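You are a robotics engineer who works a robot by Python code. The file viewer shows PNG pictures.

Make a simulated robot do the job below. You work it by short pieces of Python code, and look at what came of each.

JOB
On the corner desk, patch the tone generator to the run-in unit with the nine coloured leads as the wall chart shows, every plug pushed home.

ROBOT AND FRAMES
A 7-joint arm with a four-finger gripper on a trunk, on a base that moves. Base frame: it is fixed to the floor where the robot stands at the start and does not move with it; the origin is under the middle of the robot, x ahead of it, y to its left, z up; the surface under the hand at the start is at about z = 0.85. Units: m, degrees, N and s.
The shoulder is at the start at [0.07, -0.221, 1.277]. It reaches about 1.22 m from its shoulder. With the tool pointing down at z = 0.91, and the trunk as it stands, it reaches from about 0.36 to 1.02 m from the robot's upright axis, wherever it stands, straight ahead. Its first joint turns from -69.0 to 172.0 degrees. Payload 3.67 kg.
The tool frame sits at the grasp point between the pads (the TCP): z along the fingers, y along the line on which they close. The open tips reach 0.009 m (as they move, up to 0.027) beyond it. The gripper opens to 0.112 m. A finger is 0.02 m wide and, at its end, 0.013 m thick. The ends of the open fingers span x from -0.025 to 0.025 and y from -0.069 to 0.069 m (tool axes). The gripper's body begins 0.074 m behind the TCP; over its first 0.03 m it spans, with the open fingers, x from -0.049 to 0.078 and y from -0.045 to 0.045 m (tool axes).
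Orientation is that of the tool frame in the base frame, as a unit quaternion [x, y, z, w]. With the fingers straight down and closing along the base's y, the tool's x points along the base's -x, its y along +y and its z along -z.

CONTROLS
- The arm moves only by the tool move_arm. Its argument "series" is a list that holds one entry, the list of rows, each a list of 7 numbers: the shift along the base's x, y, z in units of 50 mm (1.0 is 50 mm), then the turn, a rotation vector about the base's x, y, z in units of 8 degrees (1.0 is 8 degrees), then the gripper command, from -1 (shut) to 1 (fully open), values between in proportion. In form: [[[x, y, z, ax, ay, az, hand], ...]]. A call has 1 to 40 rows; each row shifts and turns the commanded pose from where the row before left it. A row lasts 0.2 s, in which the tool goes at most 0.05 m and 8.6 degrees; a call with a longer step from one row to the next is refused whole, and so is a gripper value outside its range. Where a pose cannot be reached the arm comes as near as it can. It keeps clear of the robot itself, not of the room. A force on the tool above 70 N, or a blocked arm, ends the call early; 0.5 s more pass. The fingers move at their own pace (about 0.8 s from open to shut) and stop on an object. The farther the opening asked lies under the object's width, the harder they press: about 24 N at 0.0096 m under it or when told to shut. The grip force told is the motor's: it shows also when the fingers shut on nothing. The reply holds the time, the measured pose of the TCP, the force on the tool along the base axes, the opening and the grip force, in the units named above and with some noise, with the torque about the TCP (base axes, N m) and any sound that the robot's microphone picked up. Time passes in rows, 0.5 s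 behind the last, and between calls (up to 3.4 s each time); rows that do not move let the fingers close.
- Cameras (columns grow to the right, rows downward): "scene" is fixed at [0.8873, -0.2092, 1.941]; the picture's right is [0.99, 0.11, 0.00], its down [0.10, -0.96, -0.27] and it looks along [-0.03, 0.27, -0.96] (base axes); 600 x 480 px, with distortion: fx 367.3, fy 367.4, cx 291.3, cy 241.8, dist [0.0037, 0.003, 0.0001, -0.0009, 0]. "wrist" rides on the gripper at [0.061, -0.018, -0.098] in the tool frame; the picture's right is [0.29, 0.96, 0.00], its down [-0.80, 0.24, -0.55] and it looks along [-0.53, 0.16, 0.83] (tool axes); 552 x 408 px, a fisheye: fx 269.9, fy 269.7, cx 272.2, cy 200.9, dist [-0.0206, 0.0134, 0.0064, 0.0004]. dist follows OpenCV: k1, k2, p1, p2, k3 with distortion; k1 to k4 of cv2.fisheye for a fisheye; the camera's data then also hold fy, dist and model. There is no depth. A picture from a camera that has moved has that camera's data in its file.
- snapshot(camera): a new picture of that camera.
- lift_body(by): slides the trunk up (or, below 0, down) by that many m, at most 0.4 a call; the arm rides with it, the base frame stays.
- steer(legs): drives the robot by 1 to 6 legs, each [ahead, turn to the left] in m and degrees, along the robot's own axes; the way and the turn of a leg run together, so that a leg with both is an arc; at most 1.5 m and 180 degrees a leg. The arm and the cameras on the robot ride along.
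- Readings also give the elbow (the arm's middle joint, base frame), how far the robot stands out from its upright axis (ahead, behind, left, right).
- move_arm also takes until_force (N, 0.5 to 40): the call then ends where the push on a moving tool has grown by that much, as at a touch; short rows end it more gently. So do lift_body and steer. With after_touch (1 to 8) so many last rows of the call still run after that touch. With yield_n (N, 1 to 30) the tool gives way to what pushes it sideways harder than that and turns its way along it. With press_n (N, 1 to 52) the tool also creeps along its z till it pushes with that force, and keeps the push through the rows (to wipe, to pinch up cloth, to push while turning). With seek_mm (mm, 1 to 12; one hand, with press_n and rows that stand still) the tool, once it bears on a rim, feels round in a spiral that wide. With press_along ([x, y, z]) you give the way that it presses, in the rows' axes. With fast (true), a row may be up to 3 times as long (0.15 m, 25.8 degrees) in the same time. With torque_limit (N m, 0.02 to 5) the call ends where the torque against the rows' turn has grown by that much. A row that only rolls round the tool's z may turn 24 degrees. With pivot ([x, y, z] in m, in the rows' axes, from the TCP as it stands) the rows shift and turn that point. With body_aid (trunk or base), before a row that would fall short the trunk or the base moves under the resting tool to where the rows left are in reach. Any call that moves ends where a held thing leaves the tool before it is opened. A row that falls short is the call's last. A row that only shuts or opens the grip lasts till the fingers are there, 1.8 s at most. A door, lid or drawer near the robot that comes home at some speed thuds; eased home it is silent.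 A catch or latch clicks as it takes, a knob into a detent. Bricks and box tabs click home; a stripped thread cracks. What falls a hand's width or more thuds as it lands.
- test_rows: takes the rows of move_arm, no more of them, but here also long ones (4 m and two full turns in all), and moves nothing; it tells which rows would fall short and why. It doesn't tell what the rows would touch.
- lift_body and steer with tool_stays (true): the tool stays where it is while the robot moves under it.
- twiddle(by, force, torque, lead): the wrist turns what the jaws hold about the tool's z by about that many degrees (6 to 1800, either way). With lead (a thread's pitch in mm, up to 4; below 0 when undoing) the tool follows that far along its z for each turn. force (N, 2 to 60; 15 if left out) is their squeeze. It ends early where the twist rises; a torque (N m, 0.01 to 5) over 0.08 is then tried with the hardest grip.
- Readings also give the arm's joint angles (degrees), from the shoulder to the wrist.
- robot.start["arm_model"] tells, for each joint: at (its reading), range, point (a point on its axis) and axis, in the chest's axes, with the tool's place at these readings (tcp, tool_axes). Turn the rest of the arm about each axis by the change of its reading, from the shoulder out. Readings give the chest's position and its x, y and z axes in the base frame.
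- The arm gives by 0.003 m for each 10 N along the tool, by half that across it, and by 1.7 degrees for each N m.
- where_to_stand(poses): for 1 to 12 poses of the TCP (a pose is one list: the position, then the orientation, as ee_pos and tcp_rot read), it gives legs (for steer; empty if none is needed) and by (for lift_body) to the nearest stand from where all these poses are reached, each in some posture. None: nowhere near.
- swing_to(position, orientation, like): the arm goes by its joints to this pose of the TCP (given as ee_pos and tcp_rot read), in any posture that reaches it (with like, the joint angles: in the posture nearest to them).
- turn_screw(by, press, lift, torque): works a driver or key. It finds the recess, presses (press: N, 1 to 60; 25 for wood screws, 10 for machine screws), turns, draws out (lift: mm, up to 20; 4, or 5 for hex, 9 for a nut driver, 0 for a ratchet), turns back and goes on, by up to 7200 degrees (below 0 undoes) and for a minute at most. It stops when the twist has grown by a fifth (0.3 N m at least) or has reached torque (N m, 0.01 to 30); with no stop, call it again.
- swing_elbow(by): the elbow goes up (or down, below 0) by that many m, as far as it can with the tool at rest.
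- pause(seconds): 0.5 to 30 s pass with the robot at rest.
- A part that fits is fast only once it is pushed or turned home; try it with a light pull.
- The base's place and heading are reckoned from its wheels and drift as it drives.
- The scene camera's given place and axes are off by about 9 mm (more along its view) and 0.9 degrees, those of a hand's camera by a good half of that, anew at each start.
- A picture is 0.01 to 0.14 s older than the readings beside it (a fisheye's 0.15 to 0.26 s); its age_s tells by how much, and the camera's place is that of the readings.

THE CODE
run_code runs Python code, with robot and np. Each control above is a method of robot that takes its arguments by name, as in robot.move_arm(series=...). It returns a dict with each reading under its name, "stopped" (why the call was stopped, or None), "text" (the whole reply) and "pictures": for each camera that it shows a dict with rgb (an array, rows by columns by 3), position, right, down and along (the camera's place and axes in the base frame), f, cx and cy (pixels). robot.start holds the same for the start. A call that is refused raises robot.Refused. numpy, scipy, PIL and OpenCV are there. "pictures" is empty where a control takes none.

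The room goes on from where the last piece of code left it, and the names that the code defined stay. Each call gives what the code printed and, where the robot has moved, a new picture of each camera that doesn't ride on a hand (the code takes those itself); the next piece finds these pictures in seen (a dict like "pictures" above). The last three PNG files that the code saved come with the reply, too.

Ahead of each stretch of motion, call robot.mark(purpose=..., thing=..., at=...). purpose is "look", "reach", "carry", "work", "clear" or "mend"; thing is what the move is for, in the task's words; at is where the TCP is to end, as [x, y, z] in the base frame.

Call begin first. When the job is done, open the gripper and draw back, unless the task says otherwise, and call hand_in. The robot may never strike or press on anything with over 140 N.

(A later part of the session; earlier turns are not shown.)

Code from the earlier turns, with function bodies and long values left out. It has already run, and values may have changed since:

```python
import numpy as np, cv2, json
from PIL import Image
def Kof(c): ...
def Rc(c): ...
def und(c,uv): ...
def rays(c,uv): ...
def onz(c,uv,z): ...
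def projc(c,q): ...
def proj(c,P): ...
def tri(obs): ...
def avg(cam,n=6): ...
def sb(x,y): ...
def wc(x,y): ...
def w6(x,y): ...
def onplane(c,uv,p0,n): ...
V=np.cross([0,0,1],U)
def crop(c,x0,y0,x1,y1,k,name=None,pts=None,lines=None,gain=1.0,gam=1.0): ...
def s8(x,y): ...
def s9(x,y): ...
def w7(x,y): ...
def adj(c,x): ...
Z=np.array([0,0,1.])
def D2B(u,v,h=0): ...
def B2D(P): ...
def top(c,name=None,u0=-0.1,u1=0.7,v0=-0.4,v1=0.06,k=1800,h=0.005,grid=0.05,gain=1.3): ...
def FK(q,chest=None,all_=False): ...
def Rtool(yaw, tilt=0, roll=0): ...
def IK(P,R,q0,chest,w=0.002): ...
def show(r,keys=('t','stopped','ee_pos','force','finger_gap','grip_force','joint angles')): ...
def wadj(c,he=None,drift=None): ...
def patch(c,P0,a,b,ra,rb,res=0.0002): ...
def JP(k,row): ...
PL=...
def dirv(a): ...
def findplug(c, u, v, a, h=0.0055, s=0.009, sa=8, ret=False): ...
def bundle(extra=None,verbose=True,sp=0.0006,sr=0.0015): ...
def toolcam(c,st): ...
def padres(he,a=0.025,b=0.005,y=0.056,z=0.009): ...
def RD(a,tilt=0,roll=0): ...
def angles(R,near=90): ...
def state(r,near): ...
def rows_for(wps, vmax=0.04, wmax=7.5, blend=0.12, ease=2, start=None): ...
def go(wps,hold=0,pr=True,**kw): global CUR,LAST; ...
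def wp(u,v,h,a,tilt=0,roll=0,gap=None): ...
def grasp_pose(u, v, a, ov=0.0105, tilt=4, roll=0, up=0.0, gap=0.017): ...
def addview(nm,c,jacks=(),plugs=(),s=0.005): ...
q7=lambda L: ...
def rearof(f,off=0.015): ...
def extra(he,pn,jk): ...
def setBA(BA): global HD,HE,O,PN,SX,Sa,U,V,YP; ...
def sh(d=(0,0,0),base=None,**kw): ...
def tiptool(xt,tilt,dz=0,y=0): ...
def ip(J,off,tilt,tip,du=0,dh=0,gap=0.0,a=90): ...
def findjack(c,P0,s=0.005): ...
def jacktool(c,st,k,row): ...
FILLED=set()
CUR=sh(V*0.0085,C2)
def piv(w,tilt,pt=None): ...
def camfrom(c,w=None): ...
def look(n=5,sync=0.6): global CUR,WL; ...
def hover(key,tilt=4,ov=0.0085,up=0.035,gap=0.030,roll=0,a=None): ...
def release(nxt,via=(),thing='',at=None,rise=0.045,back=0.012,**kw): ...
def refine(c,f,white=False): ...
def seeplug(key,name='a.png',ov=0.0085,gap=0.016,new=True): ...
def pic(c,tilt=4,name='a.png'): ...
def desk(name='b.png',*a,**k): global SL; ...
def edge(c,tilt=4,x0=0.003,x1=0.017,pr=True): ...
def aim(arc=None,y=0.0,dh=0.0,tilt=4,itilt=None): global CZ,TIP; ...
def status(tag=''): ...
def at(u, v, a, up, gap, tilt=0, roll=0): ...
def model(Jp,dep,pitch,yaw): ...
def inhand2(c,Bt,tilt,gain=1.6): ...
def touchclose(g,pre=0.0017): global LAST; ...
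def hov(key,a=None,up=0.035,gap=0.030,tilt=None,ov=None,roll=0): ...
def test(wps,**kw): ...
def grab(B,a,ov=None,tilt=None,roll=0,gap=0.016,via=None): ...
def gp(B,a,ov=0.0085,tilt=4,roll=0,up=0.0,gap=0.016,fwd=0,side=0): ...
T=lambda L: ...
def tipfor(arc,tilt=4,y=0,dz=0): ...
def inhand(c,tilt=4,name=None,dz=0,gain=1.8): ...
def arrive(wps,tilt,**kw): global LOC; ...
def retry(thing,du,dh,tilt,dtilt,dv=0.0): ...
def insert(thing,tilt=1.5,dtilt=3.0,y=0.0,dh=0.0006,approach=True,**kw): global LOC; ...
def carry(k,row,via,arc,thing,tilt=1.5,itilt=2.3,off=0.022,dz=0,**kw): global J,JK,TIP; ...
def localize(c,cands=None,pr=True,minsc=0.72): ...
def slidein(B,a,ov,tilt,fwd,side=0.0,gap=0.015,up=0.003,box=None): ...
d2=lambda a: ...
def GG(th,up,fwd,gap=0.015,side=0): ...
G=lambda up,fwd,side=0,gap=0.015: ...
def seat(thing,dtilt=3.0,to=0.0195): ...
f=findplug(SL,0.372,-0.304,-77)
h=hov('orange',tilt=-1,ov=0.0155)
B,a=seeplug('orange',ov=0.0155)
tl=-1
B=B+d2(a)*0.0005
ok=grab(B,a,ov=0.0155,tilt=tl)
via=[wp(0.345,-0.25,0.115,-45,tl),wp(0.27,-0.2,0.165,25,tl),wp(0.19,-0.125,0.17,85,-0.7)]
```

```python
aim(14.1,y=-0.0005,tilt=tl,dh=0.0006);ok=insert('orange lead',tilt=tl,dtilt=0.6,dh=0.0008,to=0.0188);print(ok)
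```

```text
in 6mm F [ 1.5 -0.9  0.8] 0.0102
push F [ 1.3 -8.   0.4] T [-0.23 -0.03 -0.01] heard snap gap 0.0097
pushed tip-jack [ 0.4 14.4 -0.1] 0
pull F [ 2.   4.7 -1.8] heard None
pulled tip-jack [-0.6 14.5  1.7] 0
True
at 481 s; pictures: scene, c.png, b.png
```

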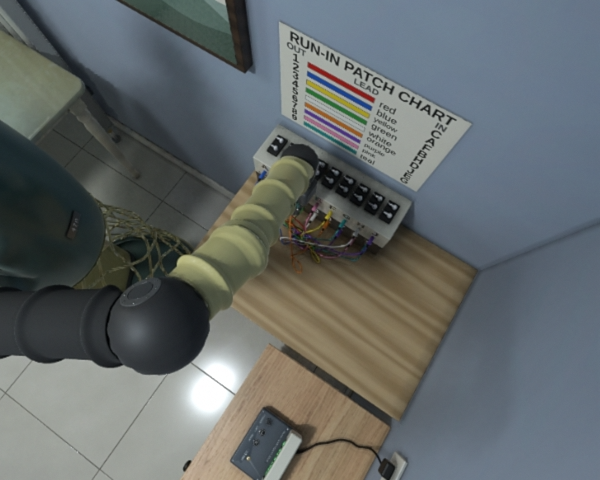

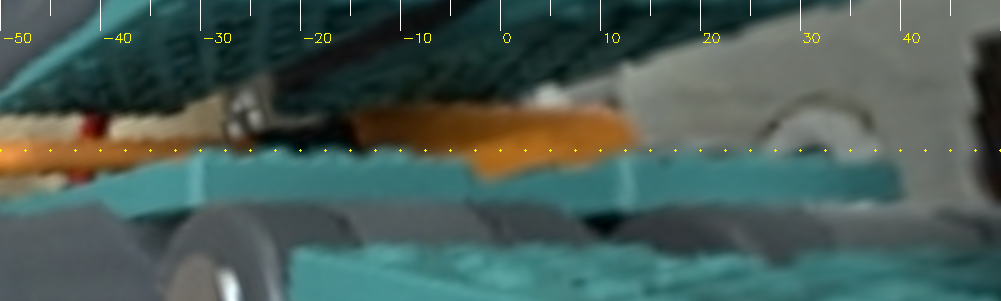

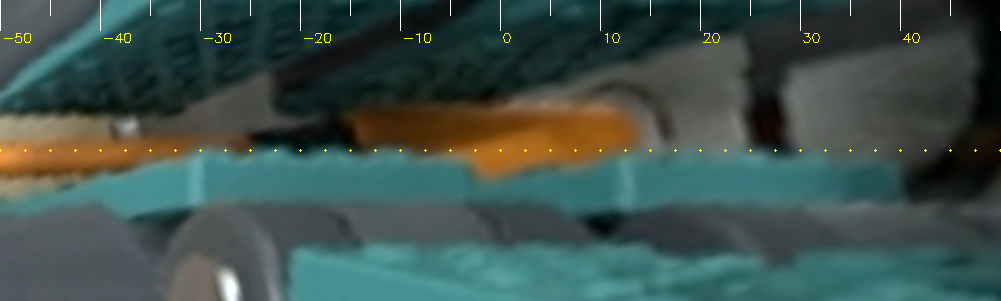

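```python
fin=wp(0.10,-0.17,0.25,90,0,0,0.112)
print(test([sh(Z*0.03-V*0.012),wp(0.165,-0.09,0.205,90,0,0,0.03),fin]))
robot.mark(purpose='clear',thing='orange lead',at=fin[:3].tolist())
b=sh(V*0.001,gap=0.019);rows,_=rows_for([b],ease=0);r=robot.move_arm(series=[rows+[[0,0,0,0,0,0,rows[-1][6]]]]);CUR[:]=b
r=go([sh(Z*0.03-V*0.012),wp(0.165,-0.09,0.205,90,0,0,0.03),fin],vmax=0.03,hold=2)
c=look(8)
Image.fromarray(cv2.resize(np.clip(c['rgb']*1.25,0,255).astype(np.uint8)[::-1,::-1],None,fx=2.2,fy=2.2,interpolation=cv2.INTER_CUBIC)).save('a.png')
desk('b.png',-0.06,0.5,-0.25,0.2,2100)
```

```text
every row is in reach
t 484.0 stop None uvh [ 0.1003 -0.1709  0.2498] err [ 0.3 -0.9 -0.2 -0.3  0.3 -0.3] F [-0.5 -0.3  0.3] T [-0.02 -0.01 -0.03] gap 0.1118 0.1 q [131  11  54 117 -60 -53  20] {'mean force': [-0.07, -0.12, -0.18], "joints allow a turn about the tool's z of": [170.0, -200.0]}
at 484 s; pictures: scene, a.png, b.png
```

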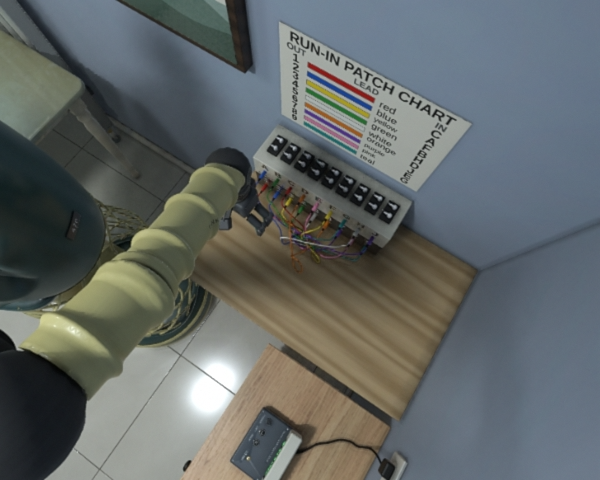

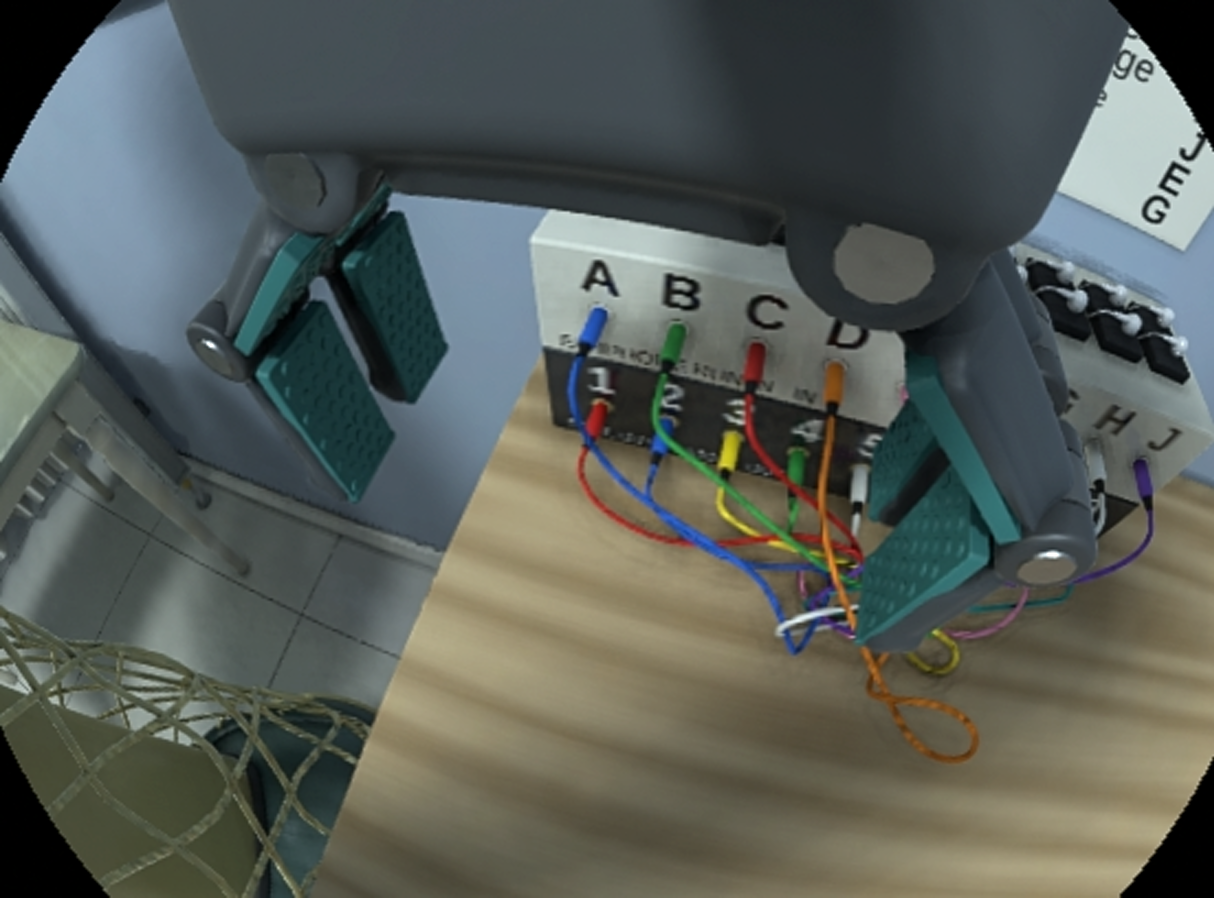

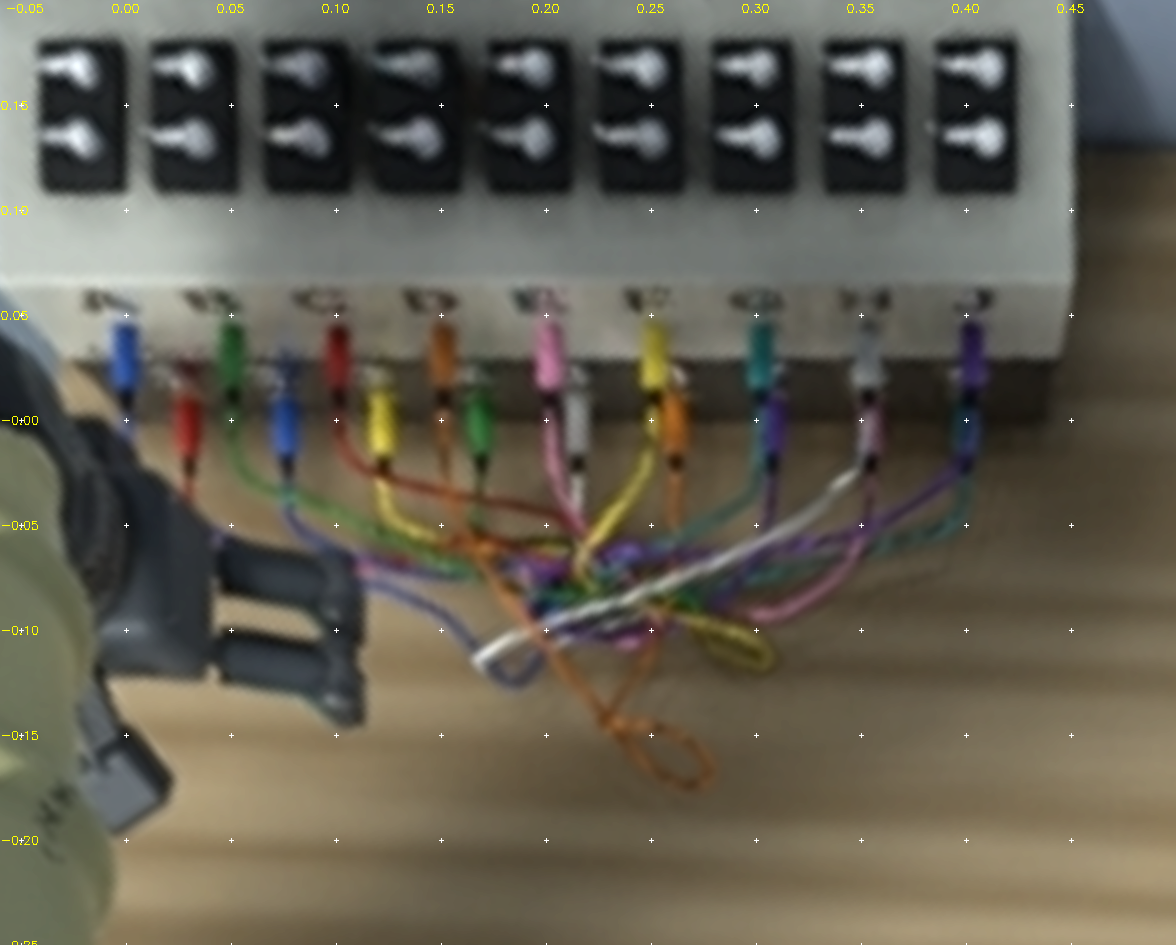

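```python
S=SL
ims=[]
for hh in(0.1222,0.0374):
    top(S,'t.png',0.01,0.43,-0.065,0.015,2800,hh,False);im=np.array(Image.open('t.png').convert('RGB'))
    im=np.clip(im*1.35,0,255).astype(np.uint8)
    for v in(0.0,-0.0265,-0.0365):
        y=int((0.015-v)*2800)
        for x in range(0,im.shape[1],14):cv2.circle(im,(x,y),1,(255,255,0),-1)
    ims.append(im)
Image.fromarray(np.vstack(ims)).save('a.png')
s=avg('scene',8)['rgb'].astype(np.float32)
Mx=cv2.getPerspectiveTransform(np.float32([[279,22],[472,123],[416,191],[284,119]]),np.float32([[20,20],[980,20],[980,680],[20,680]]))
Image.fromarray(np.clip(cv2.warpPerspective(s,Mx,(1000,700),flags=cv2.INTER_CUBIC)*1.2,0,255).astype(np.uint8)).save('b.png')
print(sorted(FILLED),len(FILLED))
```

```text
[(1, 0), (1, 1), (2, 0), (2, 1), (3, 0), (3, 1), (4, 0), (4, 1), (5, 0), (5, 1), (6, 0), (6, 1), (7, 0), (7, 1), (8, 0), (8, 1), (9, 0), (9, 1)] 18
at 484 s; pictures: t.png, a.png, b.png
```

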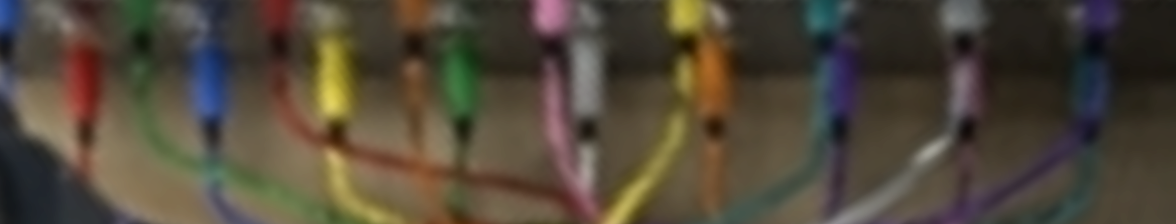

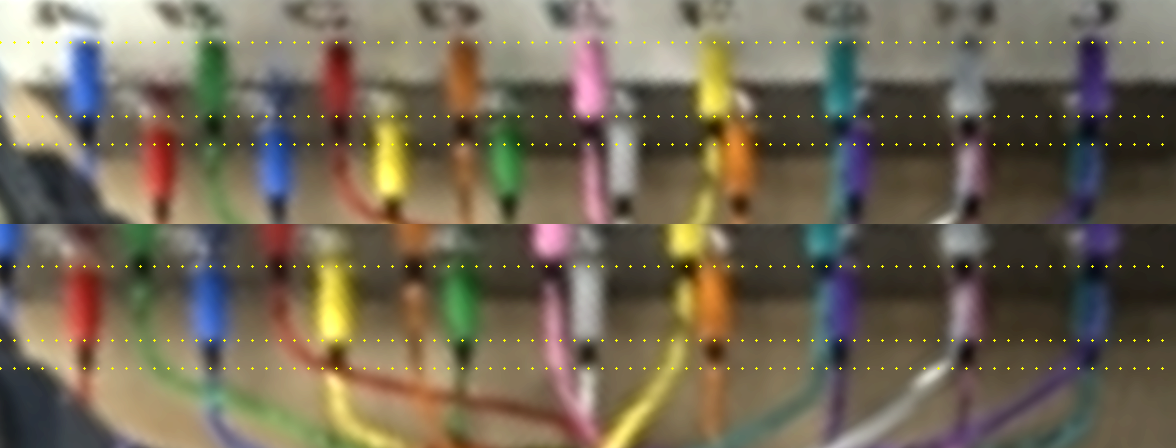

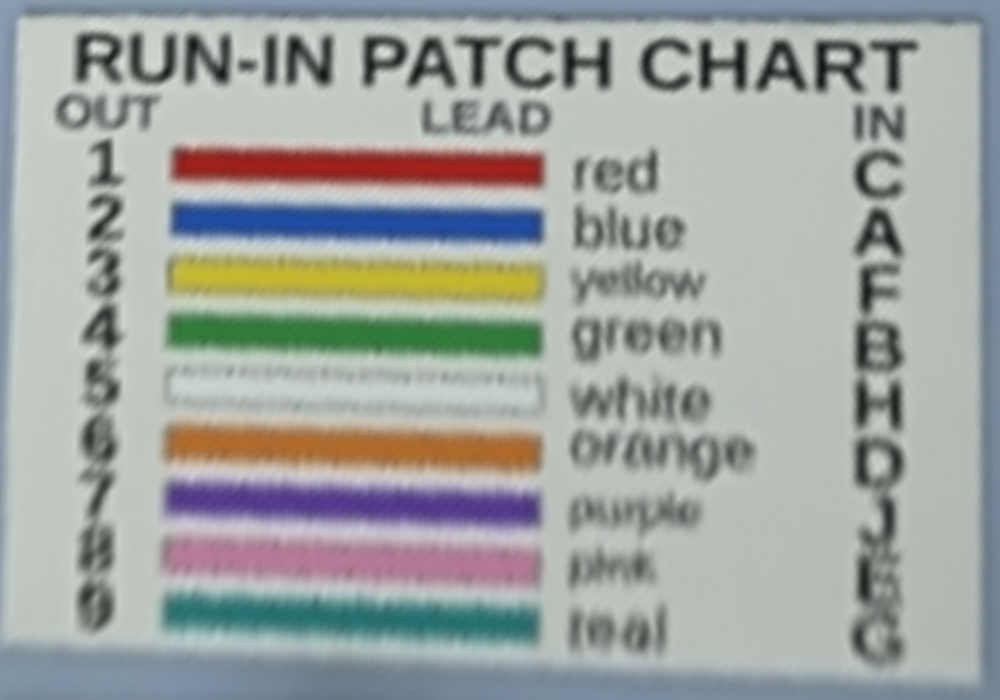

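Request:
hand_in()

```text
Handed in.
```

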